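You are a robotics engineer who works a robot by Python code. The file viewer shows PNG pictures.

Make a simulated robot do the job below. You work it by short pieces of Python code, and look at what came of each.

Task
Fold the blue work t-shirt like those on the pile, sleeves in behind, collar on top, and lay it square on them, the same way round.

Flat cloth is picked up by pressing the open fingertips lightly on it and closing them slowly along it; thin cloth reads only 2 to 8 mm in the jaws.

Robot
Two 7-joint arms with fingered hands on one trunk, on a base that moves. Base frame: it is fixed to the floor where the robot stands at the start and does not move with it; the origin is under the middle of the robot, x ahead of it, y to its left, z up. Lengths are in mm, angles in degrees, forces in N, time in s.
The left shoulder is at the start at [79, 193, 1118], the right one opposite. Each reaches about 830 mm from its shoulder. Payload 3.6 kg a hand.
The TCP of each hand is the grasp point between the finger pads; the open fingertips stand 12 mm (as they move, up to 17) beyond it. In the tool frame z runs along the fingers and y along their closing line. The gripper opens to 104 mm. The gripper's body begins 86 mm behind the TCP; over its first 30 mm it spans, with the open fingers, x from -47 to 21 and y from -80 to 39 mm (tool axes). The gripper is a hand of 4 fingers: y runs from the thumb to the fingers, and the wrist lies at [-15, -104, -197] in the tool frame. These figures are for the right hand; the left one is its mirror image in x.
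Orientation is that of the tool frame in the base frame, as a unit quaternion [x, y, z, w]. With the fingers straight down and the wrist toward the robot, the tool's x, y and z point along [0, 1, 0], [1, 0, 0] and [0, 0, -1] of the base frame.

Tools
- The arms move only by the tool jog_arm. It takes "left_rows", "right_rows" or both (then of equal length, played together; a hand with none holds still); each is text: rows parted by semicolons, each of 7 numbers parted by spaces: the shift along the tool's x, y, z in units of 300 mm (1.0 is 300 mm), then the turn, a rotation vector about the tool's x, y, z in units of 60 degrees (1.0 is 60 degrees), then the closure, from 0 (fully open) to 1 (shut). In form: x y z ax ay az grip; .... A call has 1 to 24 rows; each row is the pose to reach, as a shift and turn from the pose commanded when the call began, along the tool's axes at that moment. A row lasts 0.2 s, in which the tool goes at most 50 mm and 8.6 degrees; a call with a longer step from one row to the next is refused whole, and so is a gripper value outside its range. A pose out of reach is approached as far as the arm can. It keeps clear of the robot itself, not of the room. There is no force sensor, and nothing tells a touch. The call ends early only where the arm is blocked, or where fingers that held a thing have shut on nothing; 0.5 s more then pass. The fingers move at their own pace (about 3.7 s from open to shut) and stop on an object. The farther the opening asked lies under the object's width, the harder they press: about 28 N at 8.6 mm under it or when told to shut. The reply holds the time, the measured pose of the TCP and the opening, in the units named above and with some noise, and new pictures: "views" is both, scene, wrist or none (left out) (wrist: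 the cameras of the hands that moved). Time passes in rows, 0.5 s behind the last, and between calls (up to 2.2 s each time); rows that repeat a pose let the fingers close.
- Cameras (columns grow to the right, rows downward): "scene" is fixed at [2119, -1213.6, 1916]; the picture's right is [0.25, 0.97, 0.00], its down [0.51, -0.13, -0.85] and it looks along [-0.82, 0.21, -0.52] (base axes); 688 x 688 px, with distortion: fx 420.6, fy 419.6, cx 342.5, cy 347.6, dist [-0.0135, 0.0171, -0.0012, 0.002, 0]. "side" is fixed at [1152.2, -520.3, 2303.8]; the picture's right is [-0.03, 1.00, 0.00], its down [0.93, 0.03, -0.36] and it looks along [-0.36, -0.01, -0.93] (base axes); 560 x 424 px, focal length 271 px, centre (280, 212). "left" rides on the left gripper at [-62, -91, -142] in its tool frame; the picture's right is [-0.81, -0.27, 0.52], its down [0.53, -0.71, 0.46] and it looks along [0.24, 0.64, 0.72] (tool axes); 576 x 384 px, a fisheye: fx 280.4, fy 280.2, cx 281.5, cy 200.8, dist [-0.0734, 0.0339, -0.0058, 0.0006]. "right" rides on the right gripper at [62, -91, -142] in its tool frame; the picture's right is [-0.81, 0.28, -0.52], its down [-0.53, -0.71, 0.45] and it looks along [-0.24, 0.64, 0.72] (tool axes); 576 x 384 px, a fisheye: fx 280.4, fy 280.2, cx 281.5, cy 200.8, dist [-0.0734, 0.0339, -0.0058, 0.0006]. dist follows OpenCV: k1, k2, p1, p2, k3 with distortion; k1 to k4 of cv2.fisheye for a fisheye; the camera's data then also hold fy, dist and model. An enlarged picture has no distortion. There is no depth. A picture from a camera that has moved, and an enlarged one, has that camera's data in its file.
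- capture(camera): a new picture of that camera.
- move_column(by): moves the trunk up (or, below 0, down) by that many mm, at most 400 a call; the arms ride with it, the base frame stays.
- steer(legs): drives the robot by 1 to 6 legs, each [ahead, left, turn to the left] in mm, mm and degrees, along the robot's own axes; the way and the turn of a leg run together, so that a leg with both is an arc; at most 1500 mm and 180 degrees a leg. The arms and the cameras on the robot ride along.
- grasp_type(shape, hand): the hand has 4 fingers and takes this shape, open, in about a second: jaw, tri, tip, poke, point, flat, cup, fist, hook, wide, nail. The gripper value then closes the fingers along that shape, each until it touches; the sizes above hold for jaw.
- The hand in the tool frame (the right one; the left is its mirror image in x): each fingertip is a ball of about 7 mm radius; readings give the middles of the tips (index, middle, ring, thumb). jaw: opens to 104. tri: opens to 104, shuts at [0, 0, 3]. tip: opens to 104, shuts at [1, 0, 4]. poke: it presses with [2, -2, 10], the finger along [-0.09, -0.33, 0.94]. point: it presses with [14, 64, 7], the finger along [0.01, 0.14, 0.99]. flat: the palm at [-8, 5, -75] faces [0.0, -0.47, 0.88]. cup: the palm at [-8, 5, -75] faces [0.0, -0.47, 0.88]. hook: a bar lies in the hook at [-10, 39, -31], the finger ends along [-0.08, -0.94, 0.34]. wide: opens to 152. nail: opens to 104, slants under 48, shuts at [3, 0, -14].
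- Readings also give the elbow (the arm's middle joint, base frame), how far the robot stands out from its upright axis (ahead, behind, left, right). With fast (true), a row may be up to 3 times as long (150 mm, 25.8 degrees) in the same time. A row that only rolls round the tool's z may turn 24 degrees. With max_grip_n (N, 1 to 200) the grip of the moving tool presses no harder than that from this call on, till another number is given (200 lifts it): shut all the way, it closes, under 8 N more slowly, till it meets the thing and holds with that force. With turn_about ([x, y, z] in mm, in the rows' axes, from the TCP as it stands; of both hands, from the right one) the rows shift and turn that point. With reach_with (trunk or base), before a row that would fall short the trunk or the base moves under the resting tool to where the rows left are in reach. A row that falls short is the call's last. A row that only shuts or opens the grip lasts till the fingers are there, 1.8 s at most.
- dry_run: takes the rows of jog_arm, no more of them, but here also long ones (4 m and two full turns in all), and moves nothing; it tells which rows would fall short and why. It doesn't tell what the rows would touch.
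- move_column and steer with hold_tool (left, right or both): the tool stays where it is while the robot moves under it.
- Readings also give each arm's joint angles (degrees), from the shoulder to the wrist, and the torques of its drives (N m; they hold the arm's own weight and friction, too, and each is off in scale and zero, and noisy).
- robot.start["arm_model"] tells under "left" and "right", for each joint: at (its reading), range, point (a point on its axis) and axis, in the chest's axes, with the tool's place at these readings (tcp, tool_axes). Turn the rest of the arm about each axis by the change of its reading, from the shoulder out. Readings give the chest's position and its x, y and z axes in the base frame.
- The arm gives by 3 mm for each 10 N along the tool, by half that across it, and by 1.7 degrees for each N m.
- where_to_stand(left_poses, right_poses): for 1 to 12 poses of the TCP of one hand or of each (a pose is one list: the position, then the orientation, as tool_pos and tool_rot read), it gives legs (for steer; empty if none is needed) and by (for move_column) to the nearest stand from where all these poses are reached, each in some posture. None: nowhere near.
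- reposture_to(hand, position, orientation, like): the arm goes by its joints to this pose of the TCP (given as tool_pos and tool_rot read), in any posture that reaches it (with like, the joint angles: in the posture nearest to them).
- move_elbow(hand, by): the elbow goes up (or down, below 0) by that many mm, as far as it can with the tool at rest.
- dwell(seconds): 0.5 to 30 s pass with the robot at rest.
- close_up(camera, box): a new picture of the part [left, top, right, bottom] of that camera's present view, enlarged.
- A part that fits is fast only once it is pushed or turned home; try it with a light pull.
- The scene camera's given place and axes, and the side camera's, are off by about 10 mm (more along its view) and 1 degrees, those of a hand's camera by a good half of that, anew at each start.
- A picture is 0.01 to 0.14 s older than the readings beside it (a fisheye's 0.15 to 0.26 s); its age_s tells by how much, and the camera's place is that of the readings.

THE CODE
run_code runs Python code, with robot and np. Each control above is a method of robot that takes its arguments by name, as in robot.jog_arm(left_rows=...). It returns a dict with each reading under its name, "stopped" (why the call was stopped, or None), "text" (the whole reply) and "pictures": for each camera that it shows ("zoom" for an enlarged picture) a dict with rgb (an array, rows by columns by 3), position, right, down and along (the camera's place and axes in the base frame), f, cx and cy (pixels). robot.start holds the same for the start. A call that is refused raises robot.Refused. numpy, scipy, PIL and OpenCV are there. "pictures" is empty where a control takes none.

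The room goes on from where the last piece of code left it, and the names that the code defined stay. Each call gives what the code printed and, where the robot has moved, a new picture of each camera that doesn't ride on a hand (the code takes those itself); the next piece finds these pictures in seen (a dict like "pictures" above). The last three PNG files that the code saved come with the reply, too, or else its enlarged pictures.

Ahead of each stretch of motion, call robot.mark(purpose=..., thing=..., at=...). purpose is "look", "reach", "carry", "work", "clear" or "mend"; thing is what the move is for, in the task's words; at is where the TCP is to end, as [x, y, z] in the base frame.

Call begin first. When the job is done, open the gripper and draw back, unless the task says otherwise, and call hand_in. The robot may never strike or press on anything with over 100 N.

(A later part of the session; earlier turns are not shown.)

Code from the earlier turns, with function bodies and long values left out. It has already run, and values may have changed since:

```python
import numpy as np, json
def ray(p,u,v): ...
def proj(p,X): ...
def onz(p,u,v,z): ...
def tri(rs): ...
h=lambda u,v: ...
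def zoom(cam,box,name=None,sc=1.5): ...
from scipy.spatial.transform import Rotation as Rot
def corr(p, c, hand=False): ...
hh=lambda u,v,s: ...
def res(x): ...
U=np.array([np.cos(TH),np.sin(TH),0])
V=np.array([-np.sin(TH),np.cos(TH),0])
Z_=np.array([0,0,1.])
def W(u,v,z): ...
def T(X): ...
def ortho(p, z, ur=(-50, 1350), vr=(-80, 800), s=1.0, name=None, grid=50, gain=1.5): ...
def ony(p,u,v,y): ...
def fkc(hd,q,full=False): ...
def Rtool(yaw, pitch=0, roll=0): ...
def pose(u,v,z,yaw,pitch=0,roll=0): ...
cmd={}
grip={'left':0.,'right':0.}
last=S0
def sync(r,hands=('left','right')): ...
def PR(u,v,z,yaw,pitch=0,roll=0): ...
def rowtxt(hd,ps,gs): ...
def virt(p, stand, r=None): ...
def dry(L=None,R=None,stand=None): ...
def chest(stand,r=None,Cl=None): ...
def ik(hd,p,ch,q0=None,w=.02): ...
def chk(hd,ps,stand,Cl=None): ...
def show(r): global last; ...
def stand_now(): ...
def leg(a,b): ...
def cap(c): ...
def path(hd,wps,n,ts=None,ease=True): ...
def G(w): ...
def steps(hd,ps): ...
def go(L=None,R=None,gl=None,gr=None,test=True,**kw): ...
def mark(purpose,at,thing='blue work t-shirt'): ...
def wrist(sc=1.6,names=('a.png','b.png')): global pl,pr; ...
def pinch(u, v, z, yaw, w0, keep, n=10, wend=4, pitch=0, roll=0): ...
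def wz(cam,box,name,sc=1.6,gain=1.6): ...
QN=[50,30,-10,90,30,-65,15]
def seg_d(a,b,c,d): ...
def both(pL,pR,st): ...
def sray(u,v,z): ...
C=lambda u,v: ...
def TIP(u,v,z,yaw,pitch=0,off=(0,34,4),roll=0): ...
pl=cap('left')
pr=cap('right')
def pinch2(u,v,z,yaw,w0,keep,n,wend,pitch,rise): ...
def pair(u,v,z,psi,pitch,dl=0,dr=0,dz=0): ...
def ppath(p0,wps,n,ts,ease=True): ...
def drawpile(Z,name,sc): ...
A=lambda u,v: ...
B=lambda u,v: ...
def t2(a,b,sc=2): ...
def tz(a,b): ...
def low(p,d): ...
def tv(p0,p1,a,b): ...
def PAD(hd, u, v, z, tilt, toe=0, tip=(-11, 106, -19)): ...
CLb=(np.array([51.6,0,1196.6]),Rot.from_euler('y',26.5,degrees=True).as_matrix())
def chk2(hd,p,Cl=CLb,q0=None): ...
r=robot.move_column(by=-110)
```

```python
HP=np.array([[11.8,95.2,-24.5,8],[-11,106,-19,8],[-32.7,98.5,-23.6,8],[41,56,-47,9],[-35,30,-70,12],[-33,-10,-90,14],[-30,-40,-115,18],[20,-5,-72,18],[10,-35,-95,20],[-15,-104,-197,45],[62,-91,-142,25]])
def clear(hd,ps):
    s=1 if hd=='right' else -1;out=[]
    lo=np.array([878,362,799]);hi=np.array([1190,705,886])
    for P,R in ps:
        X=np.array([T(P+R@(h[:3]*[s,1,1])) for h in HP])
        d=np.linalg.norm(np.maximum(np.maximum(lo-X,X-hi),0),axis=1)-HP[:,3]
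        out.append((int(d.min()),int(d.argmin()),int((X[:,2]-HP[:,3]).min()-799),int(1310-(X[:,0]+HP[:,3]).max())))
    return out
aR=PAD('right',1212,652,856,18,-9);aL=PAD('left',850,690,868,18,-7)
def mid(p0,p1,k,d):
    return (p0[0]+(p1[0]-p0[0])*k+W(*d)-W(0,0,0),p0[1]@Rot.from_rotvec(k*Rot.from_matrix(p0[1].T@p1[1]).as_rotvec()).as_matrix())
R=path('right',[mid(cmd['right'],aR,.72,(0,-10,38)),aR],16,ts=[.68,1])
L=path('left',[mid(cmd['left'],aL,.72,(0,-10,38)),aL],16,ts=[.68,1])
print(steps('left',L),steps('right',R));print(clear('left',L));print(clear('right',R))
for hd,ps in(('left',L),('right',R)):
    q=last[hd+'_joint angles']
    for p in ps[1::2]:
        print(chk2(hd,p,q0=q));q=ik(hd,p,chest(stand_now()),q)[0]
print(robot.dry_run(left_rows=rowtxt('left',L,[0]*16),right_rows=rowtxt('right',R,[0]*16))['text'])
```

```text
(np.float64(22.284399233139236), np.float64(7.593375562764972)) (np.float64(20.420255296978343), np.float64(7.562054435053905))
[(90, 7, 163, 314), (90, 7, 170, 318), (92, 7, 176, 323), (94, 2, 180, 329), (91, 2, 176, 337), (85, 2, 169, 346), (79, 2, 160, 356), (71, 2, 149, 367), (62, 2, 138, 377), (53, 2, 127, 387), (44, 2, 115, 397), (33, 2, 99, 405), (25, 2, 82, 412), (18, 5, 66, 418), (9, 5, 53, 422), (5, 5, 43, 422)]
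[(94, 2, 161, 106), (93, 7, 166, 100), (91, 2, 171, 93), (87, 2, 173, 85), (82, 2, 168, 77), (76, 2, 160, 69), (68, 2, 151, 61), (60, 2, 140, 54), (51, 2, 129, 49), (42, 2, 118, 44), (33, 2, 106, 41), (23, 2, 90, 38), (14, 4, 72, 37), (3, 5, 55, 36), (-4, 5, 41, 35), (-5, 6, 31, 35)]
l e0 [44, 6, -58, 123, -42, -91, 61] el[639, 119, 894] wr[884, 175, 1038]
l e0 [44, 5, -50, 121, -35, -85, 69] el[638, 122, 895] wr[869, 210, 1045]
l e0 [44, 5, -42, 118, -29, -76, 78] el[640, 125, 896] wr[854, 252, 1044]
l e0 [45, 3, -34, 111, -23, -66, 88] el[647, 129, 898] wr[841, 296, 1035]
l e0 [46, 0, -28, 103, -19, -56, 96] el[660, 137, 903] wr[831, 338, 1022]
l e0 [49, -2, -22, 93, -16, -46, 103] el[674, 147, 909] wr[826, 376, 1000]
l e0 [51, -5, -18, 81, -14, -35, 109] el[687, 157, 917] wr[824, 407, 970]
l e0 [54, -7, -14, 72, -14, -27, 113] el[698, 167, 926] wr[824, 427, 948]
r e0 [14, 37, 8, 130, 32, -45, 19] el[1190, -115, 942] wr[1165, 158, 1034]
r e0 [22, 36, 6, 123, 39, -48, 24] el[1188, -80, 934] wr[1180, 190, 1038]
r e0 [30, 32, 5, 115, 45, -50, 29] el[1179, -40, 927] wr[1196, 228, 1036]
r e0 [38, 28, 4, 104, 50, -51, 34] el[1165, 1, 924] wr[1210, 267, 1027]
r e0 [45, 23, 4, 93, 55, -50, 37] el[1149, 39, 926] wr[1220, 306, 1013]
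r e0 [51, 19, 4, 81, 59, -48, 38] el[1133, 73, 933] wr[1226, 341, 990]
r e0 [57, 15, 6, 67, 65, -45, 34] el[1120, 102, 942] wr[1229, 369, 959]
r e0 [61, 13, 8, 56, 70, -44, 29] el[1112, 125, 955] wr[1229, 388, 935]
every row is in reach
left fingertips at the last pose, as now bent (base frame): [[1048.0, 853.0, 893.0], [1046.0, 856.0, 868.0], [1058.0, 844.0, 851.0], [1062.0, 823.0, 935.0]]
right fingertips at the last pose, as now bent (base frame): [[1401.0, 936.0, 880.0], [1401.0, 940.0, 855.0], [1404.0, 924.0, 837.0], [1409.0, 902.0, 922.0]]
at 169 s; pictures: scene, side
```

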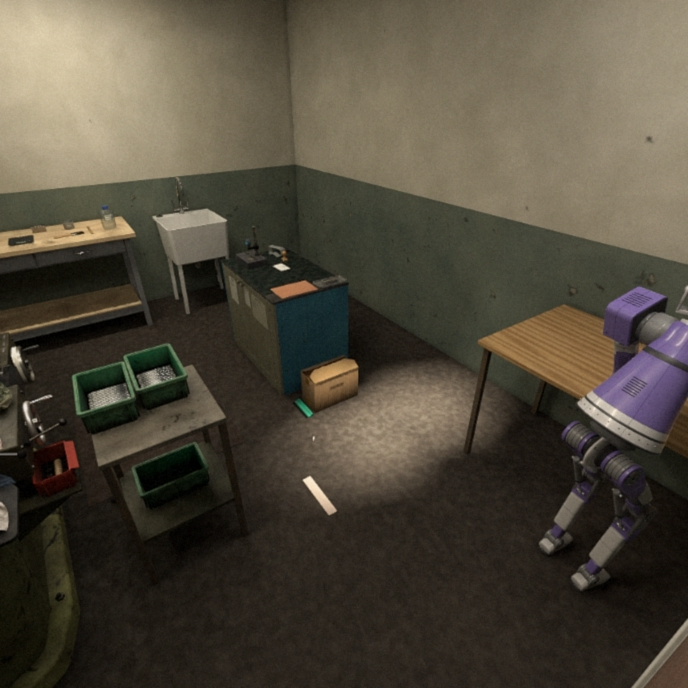

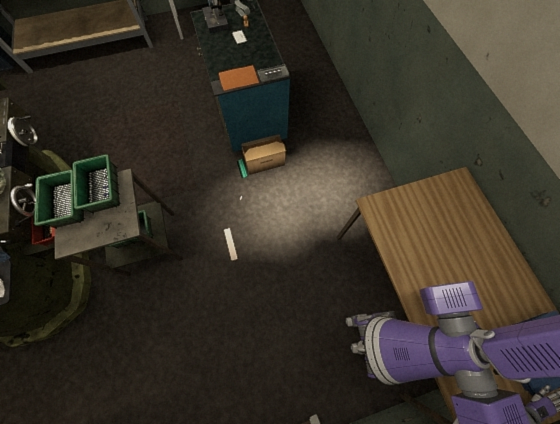

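```python
aR=PAD('right',1210,652,864,18,-8);aL=PAD('left',850,690,874,18,-6)
R=path('right',[mid(cmd['right'],aR,.72,(0,-10,34)),aR],16,ts=[.68,1])
L=path('left',[mid(cmd['left'],aL,.72,(0,-10,34)),aL],16,ts=[.68,1])
mark('reach',tuple(T(aR[0])))
r=go(L,R,0.,0.)
wrist(2)
```

```text
t 173.1 stopped None stand [803.4 -90.8] 79.9 chest [ 810.7  -39.8 1197.1] pitch 26.5 [-420.0, 116.0] [810.0, 260.0, 280.0, 410.0]
  left [923.8 620.3 910.9] off [-0.6 -0.1  0.3] 0.4deg w 96.0 q [ 59.   6. -34.  74. -17. -32. 138.] elb [640. 200. 938.]
     tips [[849.1, 686.4, 899.9], [849.0, 689.4, 875.2], [855.9, 673.3, 857.7], [852.2, 652.3, 941.7]] tq [13.12, -1.64, 2.75, 6.83, -0.54, 0.65, -0.17]
  right [1133.1  584.7  899.8] off [-0.2 -0.3 -0.8] 0.4deg w 0.0 q [ 61.  15.   5.  56.  72. -44.  29.] elb [1118.  123.  958.]
     tips [[1208.8, 647.6, 889.1], [1209.9, 652.1, 863.7], [1208.4, 637.0, 845.7], [1205.0, 613.7, 930.6]] tq [21.55, 2.91, 1.06, 6.49, 0.68, 0.44, -0.26]
at 173 s; pictures: scene, side, a.png, b.png
```

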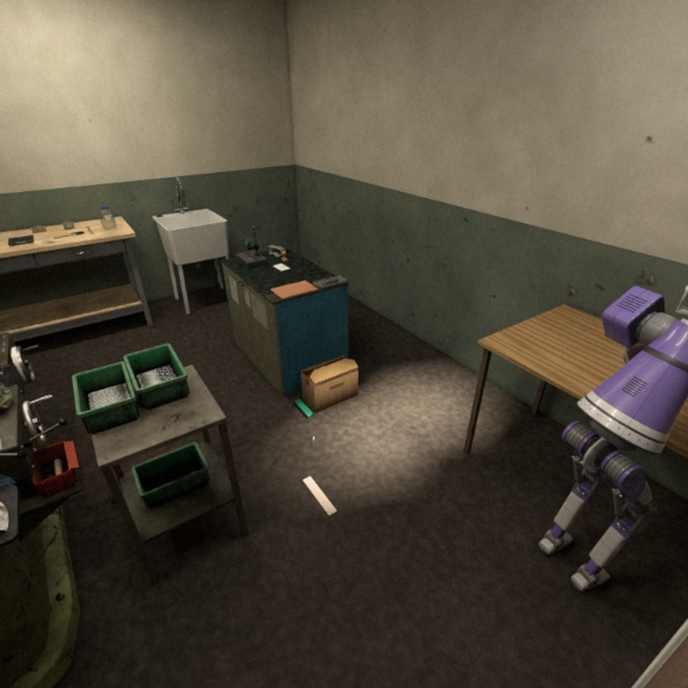

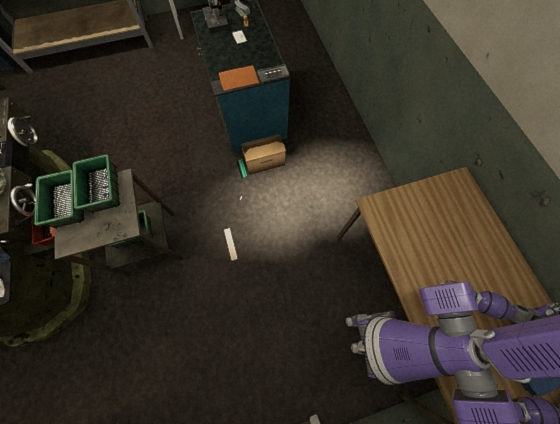

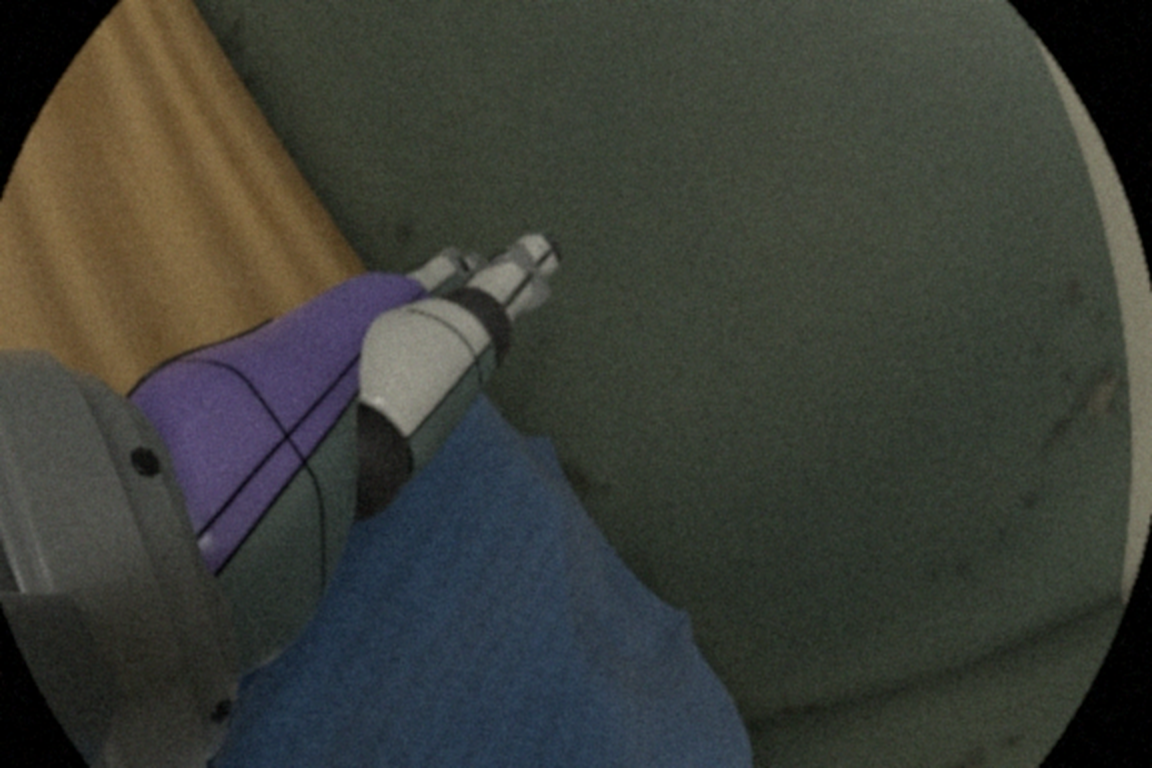

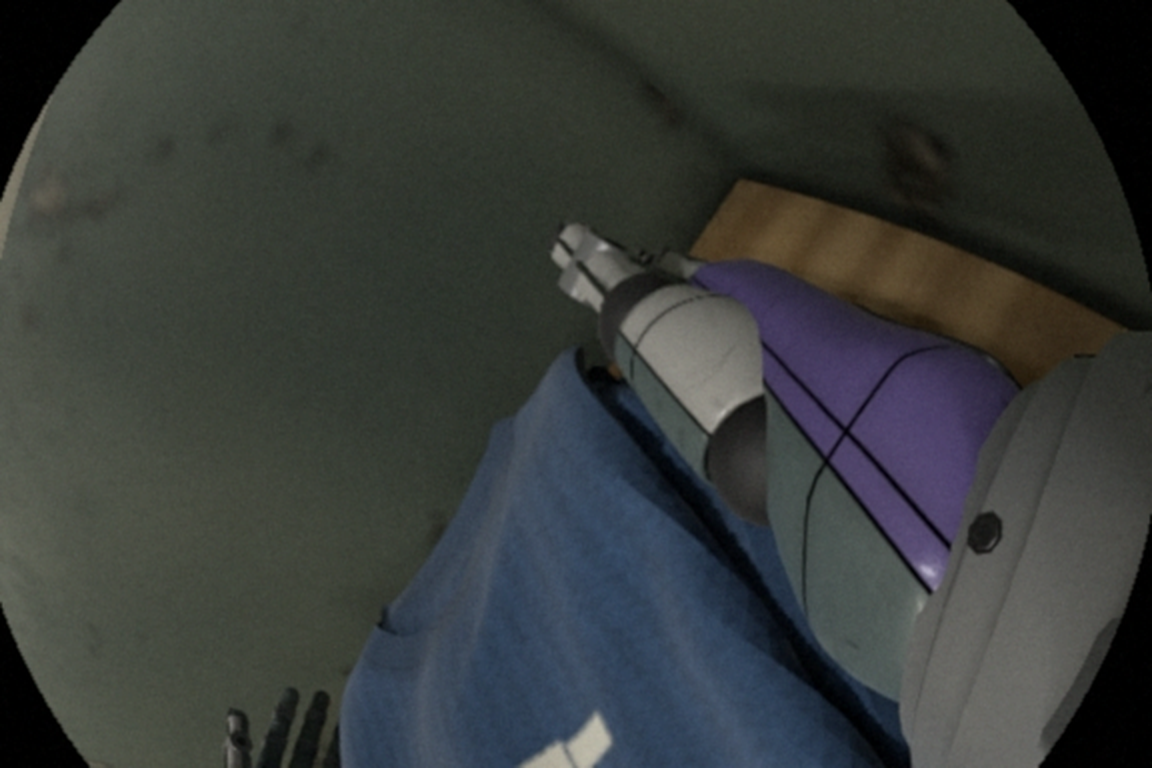

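```python
Za=wz('right',[270,160,470,384],'a.png',2,2.2)
Zs=wz('side',[510,290,560,340],'b.png',2,1.6)
print(T(pr['position']),T(pl['position']))
for z in (860,870,880,890):
    print(z,[T(onz(pr,*hh(*p,2),z)).round().tolist() for p in [(578,350),(592,390),(660,470),(780,630),(860,730),(620,380),(385,620),(500,420)]])
ortho(pr,875,(820,1260),(420,780),2.2,'c.png',gain=1.9)
```

```text
[1200.5  457.  1000.8] [ 850.   489.6 1016.8]
860 [[1163.0, 700.0, 860.0], [1155.0, 669.0, 860.0], [1155.0, 601.0, 860.0], [1152.0, 521.0, 860.0], [1153.0, 481.0, 860.0], [1168.0, 655.0, 860.0], [937.0, 714.0, 860.0], [1101.0, 729.0, 860.0]]
870 [[1166.0, 683.0, 870.0], [1158.0, 654.0, 870.0], [1158.0, 591.0, 870.0], [1156.0, 516.0, 870.0], [1156.0, 479.0, 870.0], [1170.0, 641.0, 870.0], [956.0, 696.0, 870.0], [1108.0, 710.0, 870.0]]
880 [[1168.0, 665.0, 880.0], [1161.0, 638.0, 880.0], [1162.0, 581.0, 880.0], [1159.0, 512.0, 880.0], [1160.0, 478.0, 880.0], [1172.0, 627.0, 880.0], [974.0, 677.0, 880.0], [1115.0, 690.0, 880.0]]
890 [[1171.0, 648.0, 890.0], [1165.0, 623.0, 890.0], [1165.0, 570.0, 890.0], [1163.0, 507.0, 890.0], [1163.0, 476.0, 890.0], [1175.0, 613.0, 890.0], [993.0, 659.0, 890.0], [1122.0, 671.0, 890.0]]
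at 173 s; pictures: a.png, b.png, c.png
```

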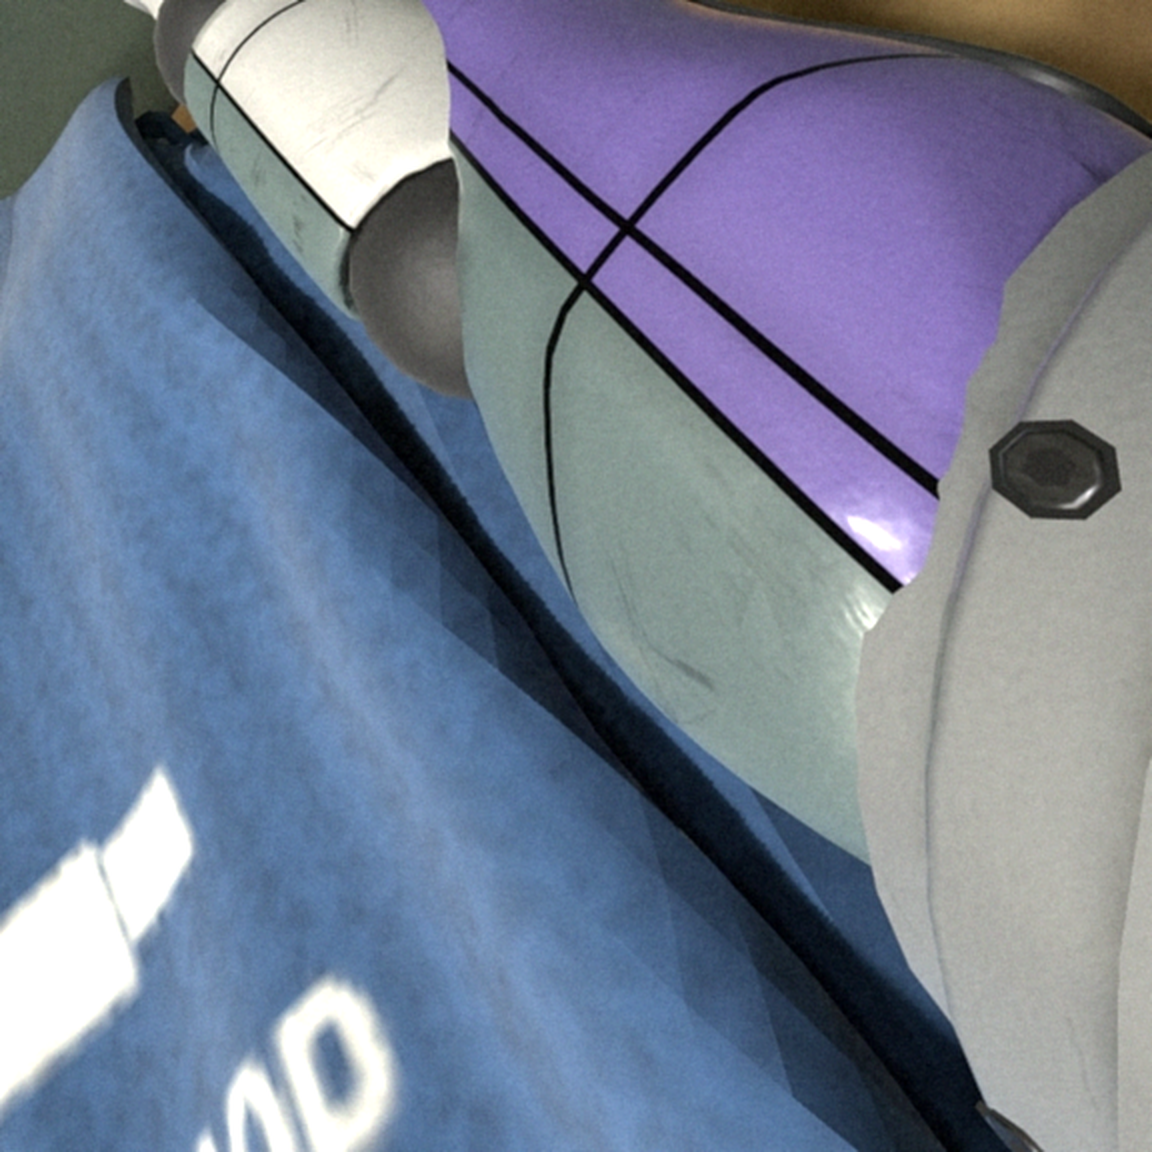

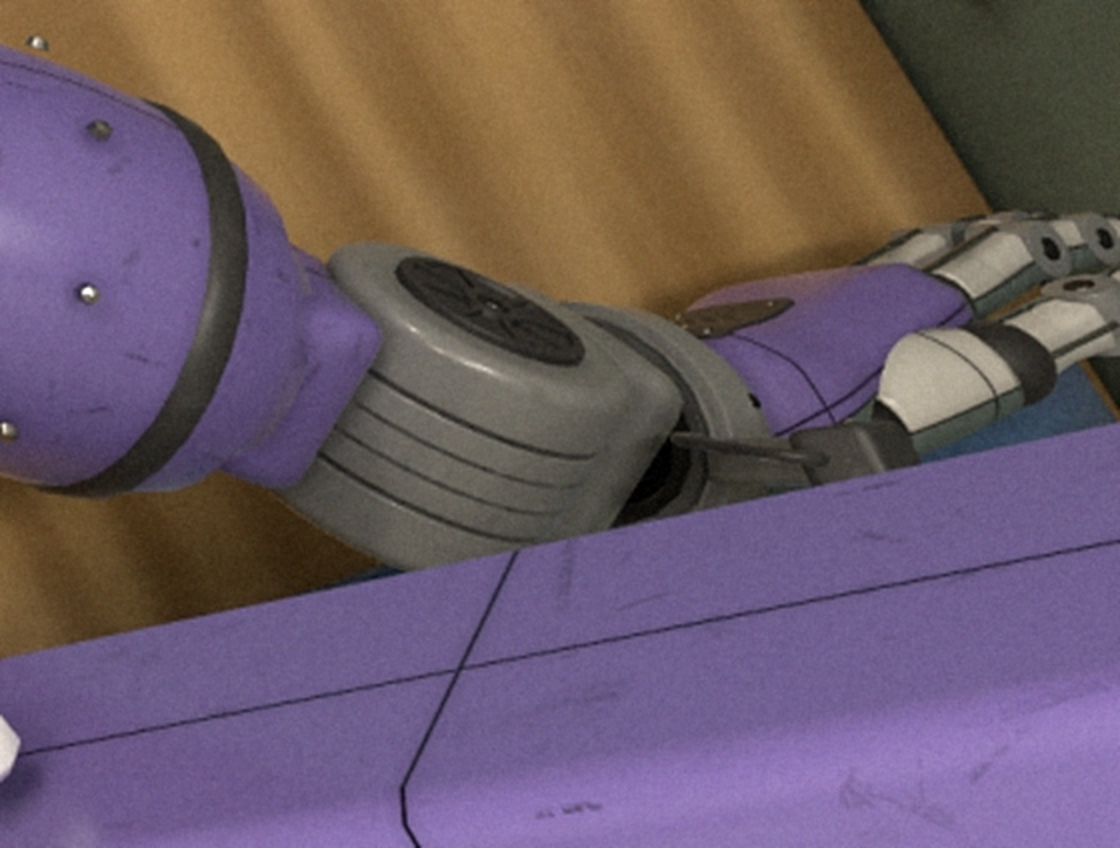

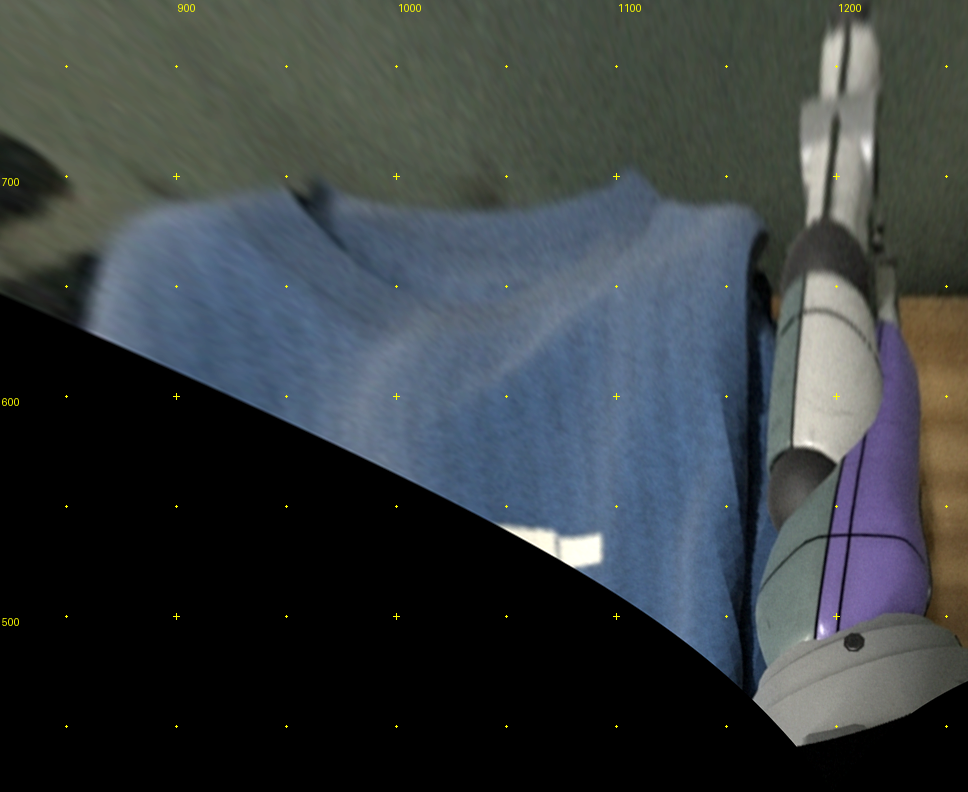

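```python
bR=PAD('right',1177,652,855,18,0);bL=PAD('left',878,690,876,18,-1)
R=path('right',[PAD('right',1200,652,856,18,-5.5),bR],6,ts=[.35,1])
L=path('left',[bL],6)
mark('work',tuple(T(bR[0])))
r=go(L,R,0.,0.)
wrist(2)
ortho(pr,875,(820,1260),(420,780),2.2,'c.png',gain=1.9)
```

```text
t 174.8 stopped None stand [803.4 -90.8] 79.9 chest [ 810.8  -39.8 1197.1] pitch 26.4 [-420.0, 116.0] [800.0, 260.0, 280.0, 410.0]
  left [945.9 613.9 911.9] off [-0.2 -0.3 -0.7] 0.3deg w 96.0 q [ 61.   7. -37.  72. -11. -29. 135.] elb [639. 209. 945.]
     tips [[877.2, 686.1, 900.7], [877.3, 689.1, 876.0], [882.2, 674.0, 859.4], [877.2, 651.9, 942.6]] tq [13.8, -1.87, 3.09, 6.59, -0.41, 0.71, -0.11]
  right [1110.   574.   890.4] off [-0.3 -1.  -1.2] 0.4deg w 0.0 q [ 63.  14.   5.  51.  78. -51.  20.] elb [1119.  131.  964.]
     tips [[1176.1, 646.9, 879.7], [1176.5, 651.5, 854.2], [1178.0, 635.8, 837.0], [1177.2, 612.8, 921.1]] tq [22.35, 2.23, 0.69, 6.32, 0.79, 0.34, -0.27]
at 175 s; pictures: scene, side, a.png, b.png, c.png
```

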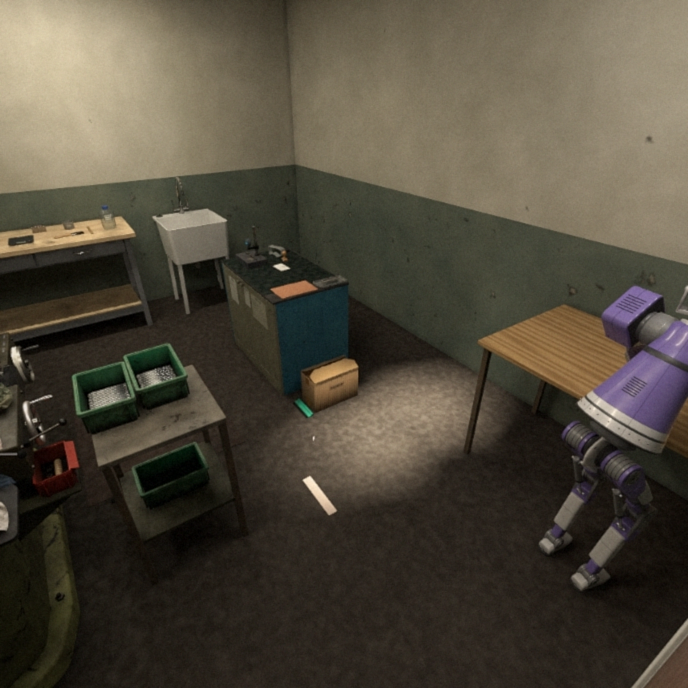

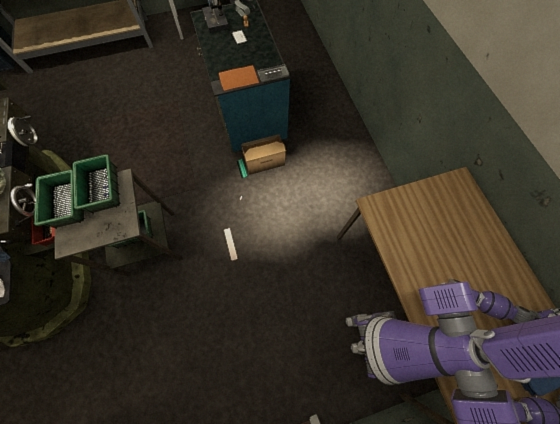

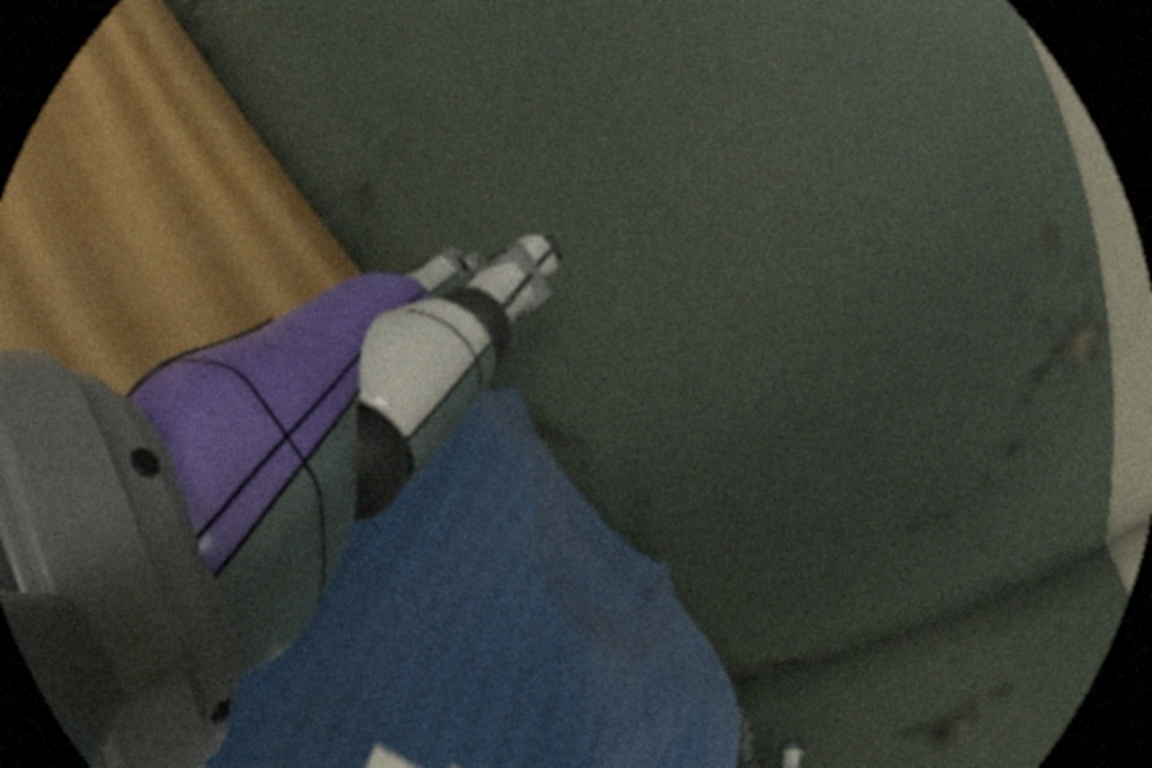

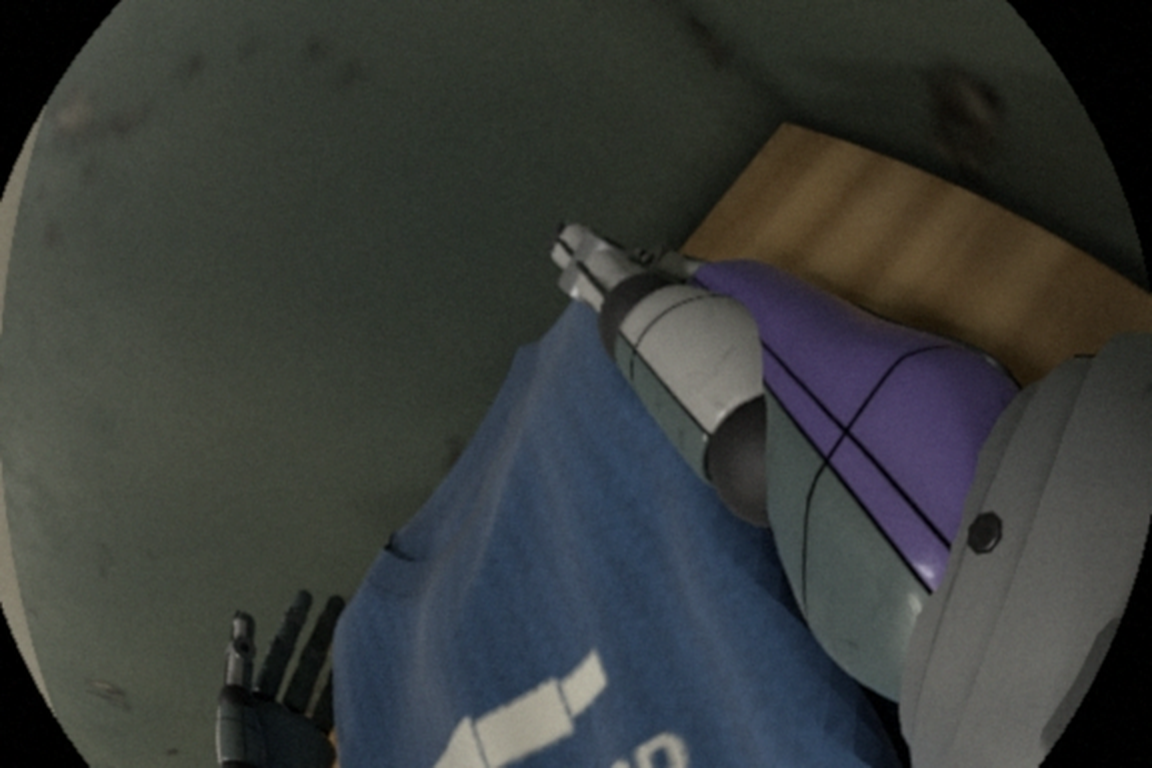

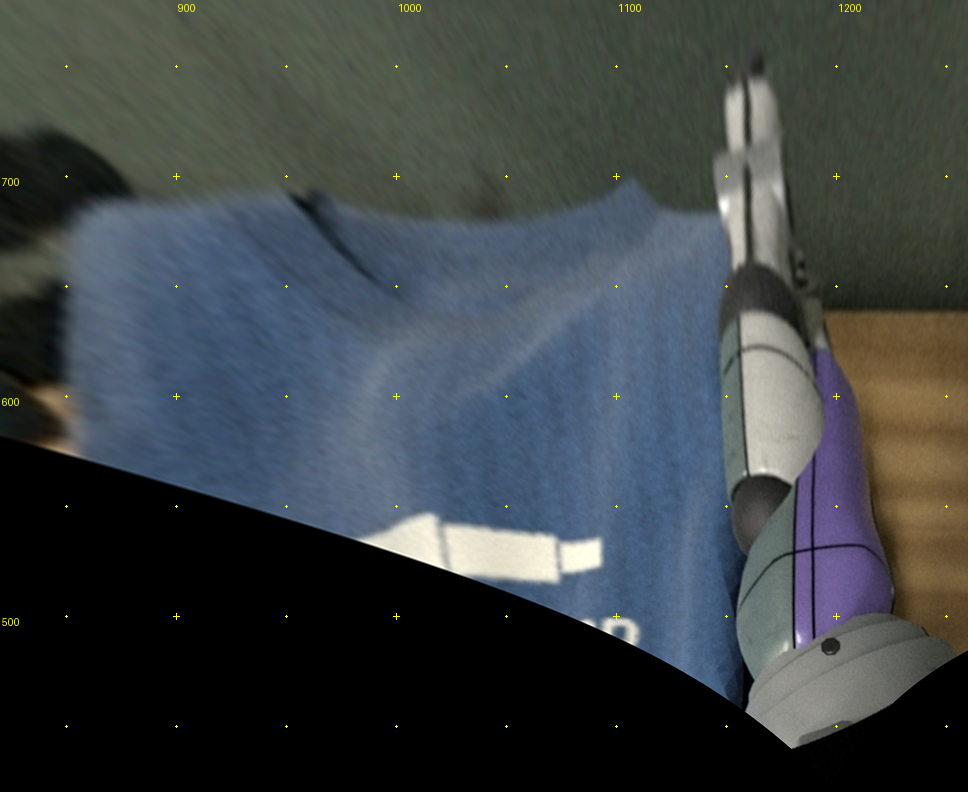

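```python
eR=PR(1150,420,985,90,36);eL=PR(905,430,985,86,36)
oR=PAD('right',1203,648,866,18,-6);oL=PAD('left',852,686,886,18,-6)
eR=mid(oR,eR,.8,(0,0,8));eL=mid(oL,eL,.8,(0,0,8))
R=path('right',[oR,mid(oR,eR,.3,(0,8,28)),eR],16,ts=[.2,.48,1])
L=path('left',[oL,mid(oL,eL,.3,(0,8,28)),eL],16,ts=[.2,.48,1])
print(steps('left',L),steps('right',R));print(clear('left',L));print(clear('right',R))
for hd,ps in(('left',L),('right',R)):
    q=last[hd+'_joint angles']
    for p in ps[3::4]:
        print(chk2(hd,p,q0=q));q=ik(hd,p,chest(stand_now()),q)[0]
assert min(c[3] for c in clear('right',R))>25
mark('clear',tuple(T(eR[0])))
r=go(L,R,0.,0.)
wrist(2)
ortho(pr,865,(820,1260),(320,780),2.2,'c.png',gain=1.9)
```

```text
(np.float64(20.039586555450185), np.float64(8.192984539659914)) (np.float64(19.766408685711728), np.float64(8.116937928250893))
[(-2, 2, 51, 410), (4, 5, 52, 415), (9, 5, 56, 420), (13, 4, 60, 423), (21, 2, 73, 423), (31, 2, 98, 417), (52, 2, 125, 407), (69, 2, 145, 397), (83, 2, 160, 387), (97, 2, 175, 378), (109, 2, 189, 369), (120, 5, 201, 360), (126, 5, 210, 353), (132, 5, 216, 347), (135, 8, 220, 342), (135, 8, 222, 339)]
[(-14, 5, 30, 29), (-12, 5, 31, 29), (-9, 5, 35, 29), (-7, 5, 40, 31), (1, 5, 54, 32), (13, 2, 79, 33), (31, 2, 108, 35), (50, 2, 130, 38), (67, 2, 147, 42), (83, 2, 164, 47), (98, 2, 180, 53), (111, 2, 194, 59), (120, 5, 206, 66), (126, 5, 213, 71), (130, 5, 217, 77), (132, 8, 219, 81)]
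l e0 [59, 7, -34, 76, -16, -34, 137] el[640, 200, 938] wr[821, 424, 965]
l e0 [63, 14, -42, 95, -11, -56, 118] el[605, 218, 953] wr[825, 386, 1037]
l e0 [67, 18, -53, 108, -13, -76, 99] el[588, 231, 967] wr[842, 326, 1069]
l e0 [70, 19, -62, 116, -17, -90, 84] el[590, 241, 978] wr[860, 273, 1079]
r e0 [61, 15, 5, 58, 72, -46, 30] el[1120, 120, 955] wr[1234, 386, 945]
r e0 [55, 21, 2, 81, 57, -51, 35] el[1145, 88, 947] wr[1227, 355, 1025]
r e0 [48, 29, -1, 101, 46, -53, 29] el[1174, 43, 943] wr[1205, 302, 1066]
r e0 [40, 34, -1, 114, 37, -52, 22] el[1193, -1, 943] wr[1184, 255, 1077]
t 178.4 stopped None stand [803.4 -90.8] 79.9 chest [ 810.7  -40.  1197.1] pitch 26.4 [-420.0, 116.0] [680.0, 260.0, 330.0, 450.0]
  left [908.4 466.4 979.5] off [-0.9 -0.9 -1. ] 0.4deg w 96.0 q [ 71.  19. -64. 116. -17. -90.  85.] elb [588. 244. 981.]
     tips [[896.5, 533.5, 1053.1], [874.9, 543.9, 1046.6], [857.2, 535.2, 1035.0], [925.2, 488.1, 1059.2]] tq [11.53, -1.47, 5.95, 3.97, -0.83, 0.46, 0.06]
  right [1144.6  450.5  975.9] off [-1.2 -1.2 -0.6] 0.3deg w 0.0 q [ 39.  37.  -3. 114.  37. -50.  25.] elb [1203.   -6.  952.]
     tips [[1158.8, 517.1, 1047.8], [1181.5, 528.1, 1041.9], [1202.3, 517.0, 1035.1], [1128.2, 473.5, 1054.5]] tq [14.23, 5.62, 3.62, 4.6, -0.05, 1.25, -0.16]
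at 178 s; pictures: scene, side, a.png, b.png, c.png
```

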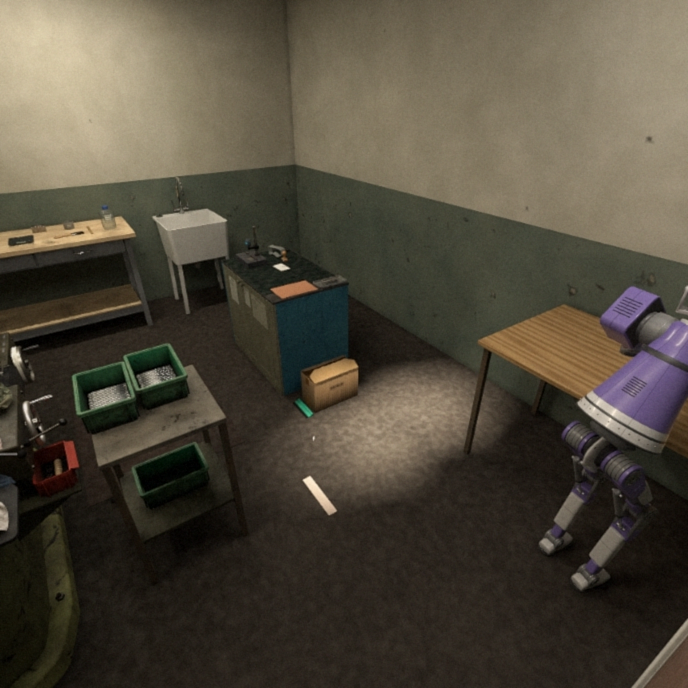

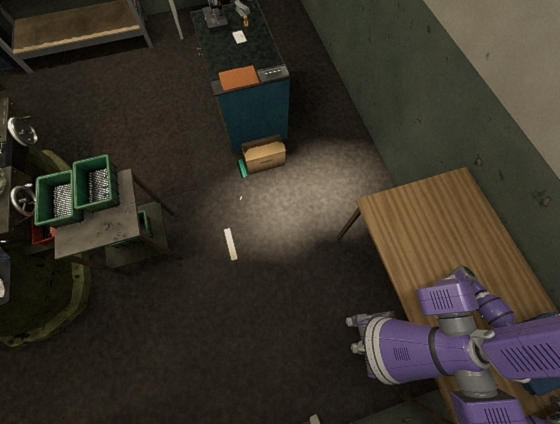

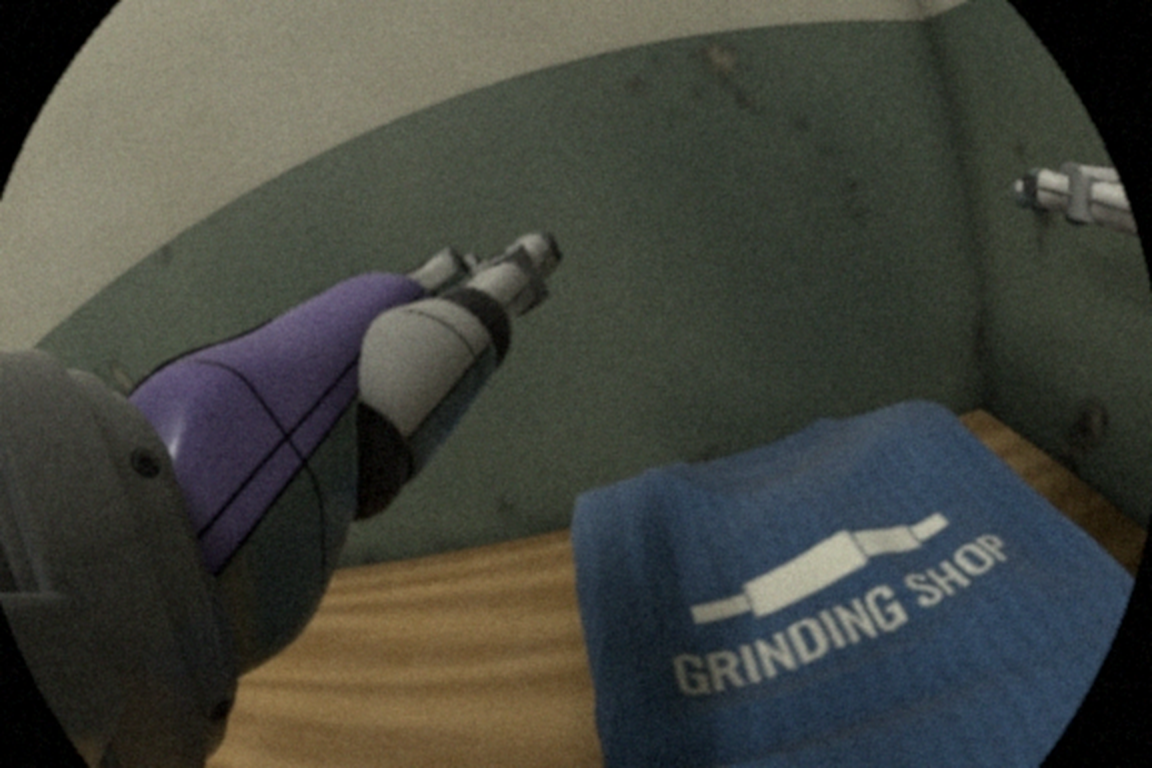

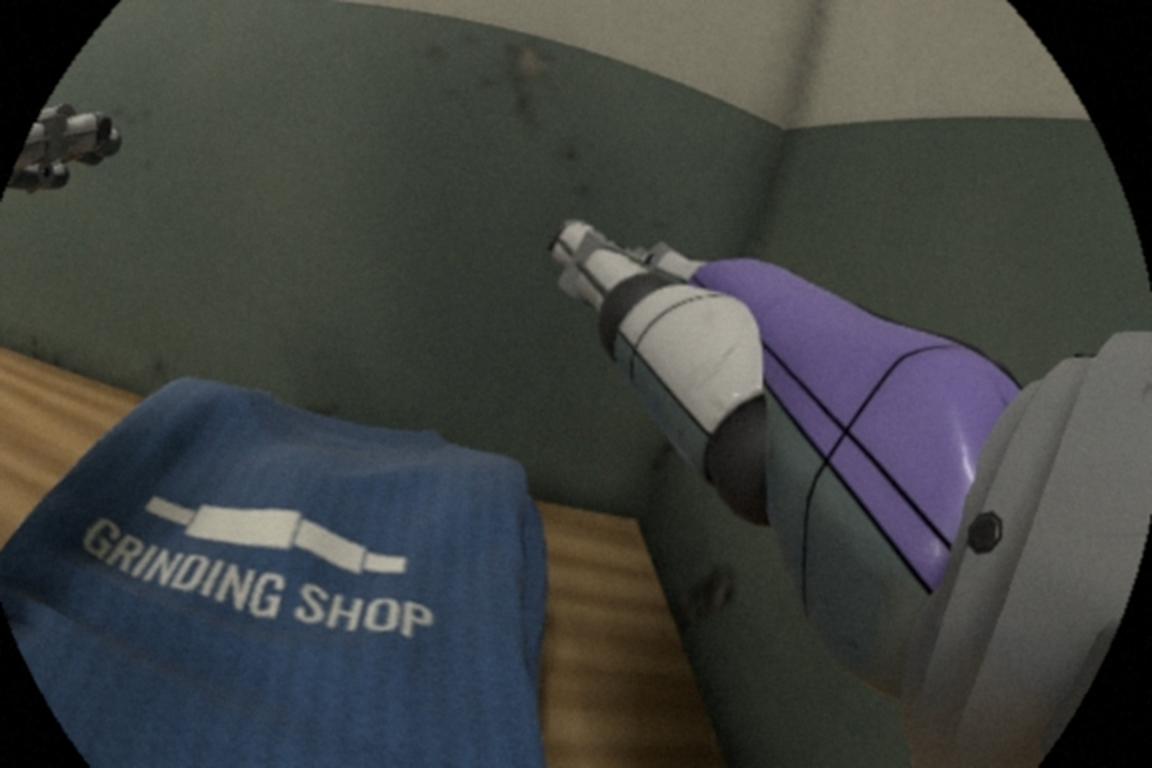

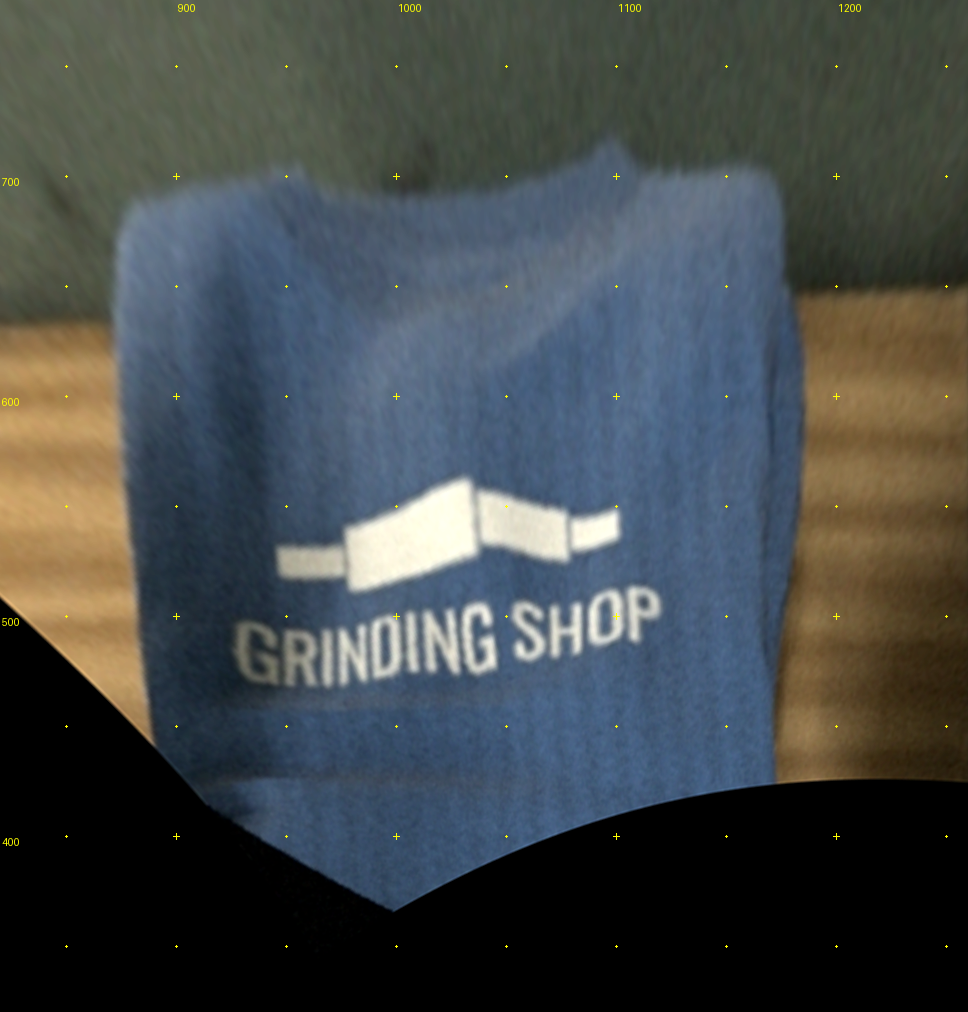

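```python
Zr5=wz('right',[225,215,305,370],'a.png',2,2.4)
ortho(pl,872,(820,1260),(320,780),2.2,'b.png',gain=1.9)
print(T(pr['position']),T(pl['position']))
print(T(onz(pr,*hh(637,519,2),799)),T(onz(pl,*hh(980,409,2),799)))
```

```text
[1103.   303.7 1063.7] [ 945.3  309.8 1068. ]
[1316.   764.9  799. ] [1286.7  742.2  799. ]
at 178 s; pictures: a.png, b.png
```

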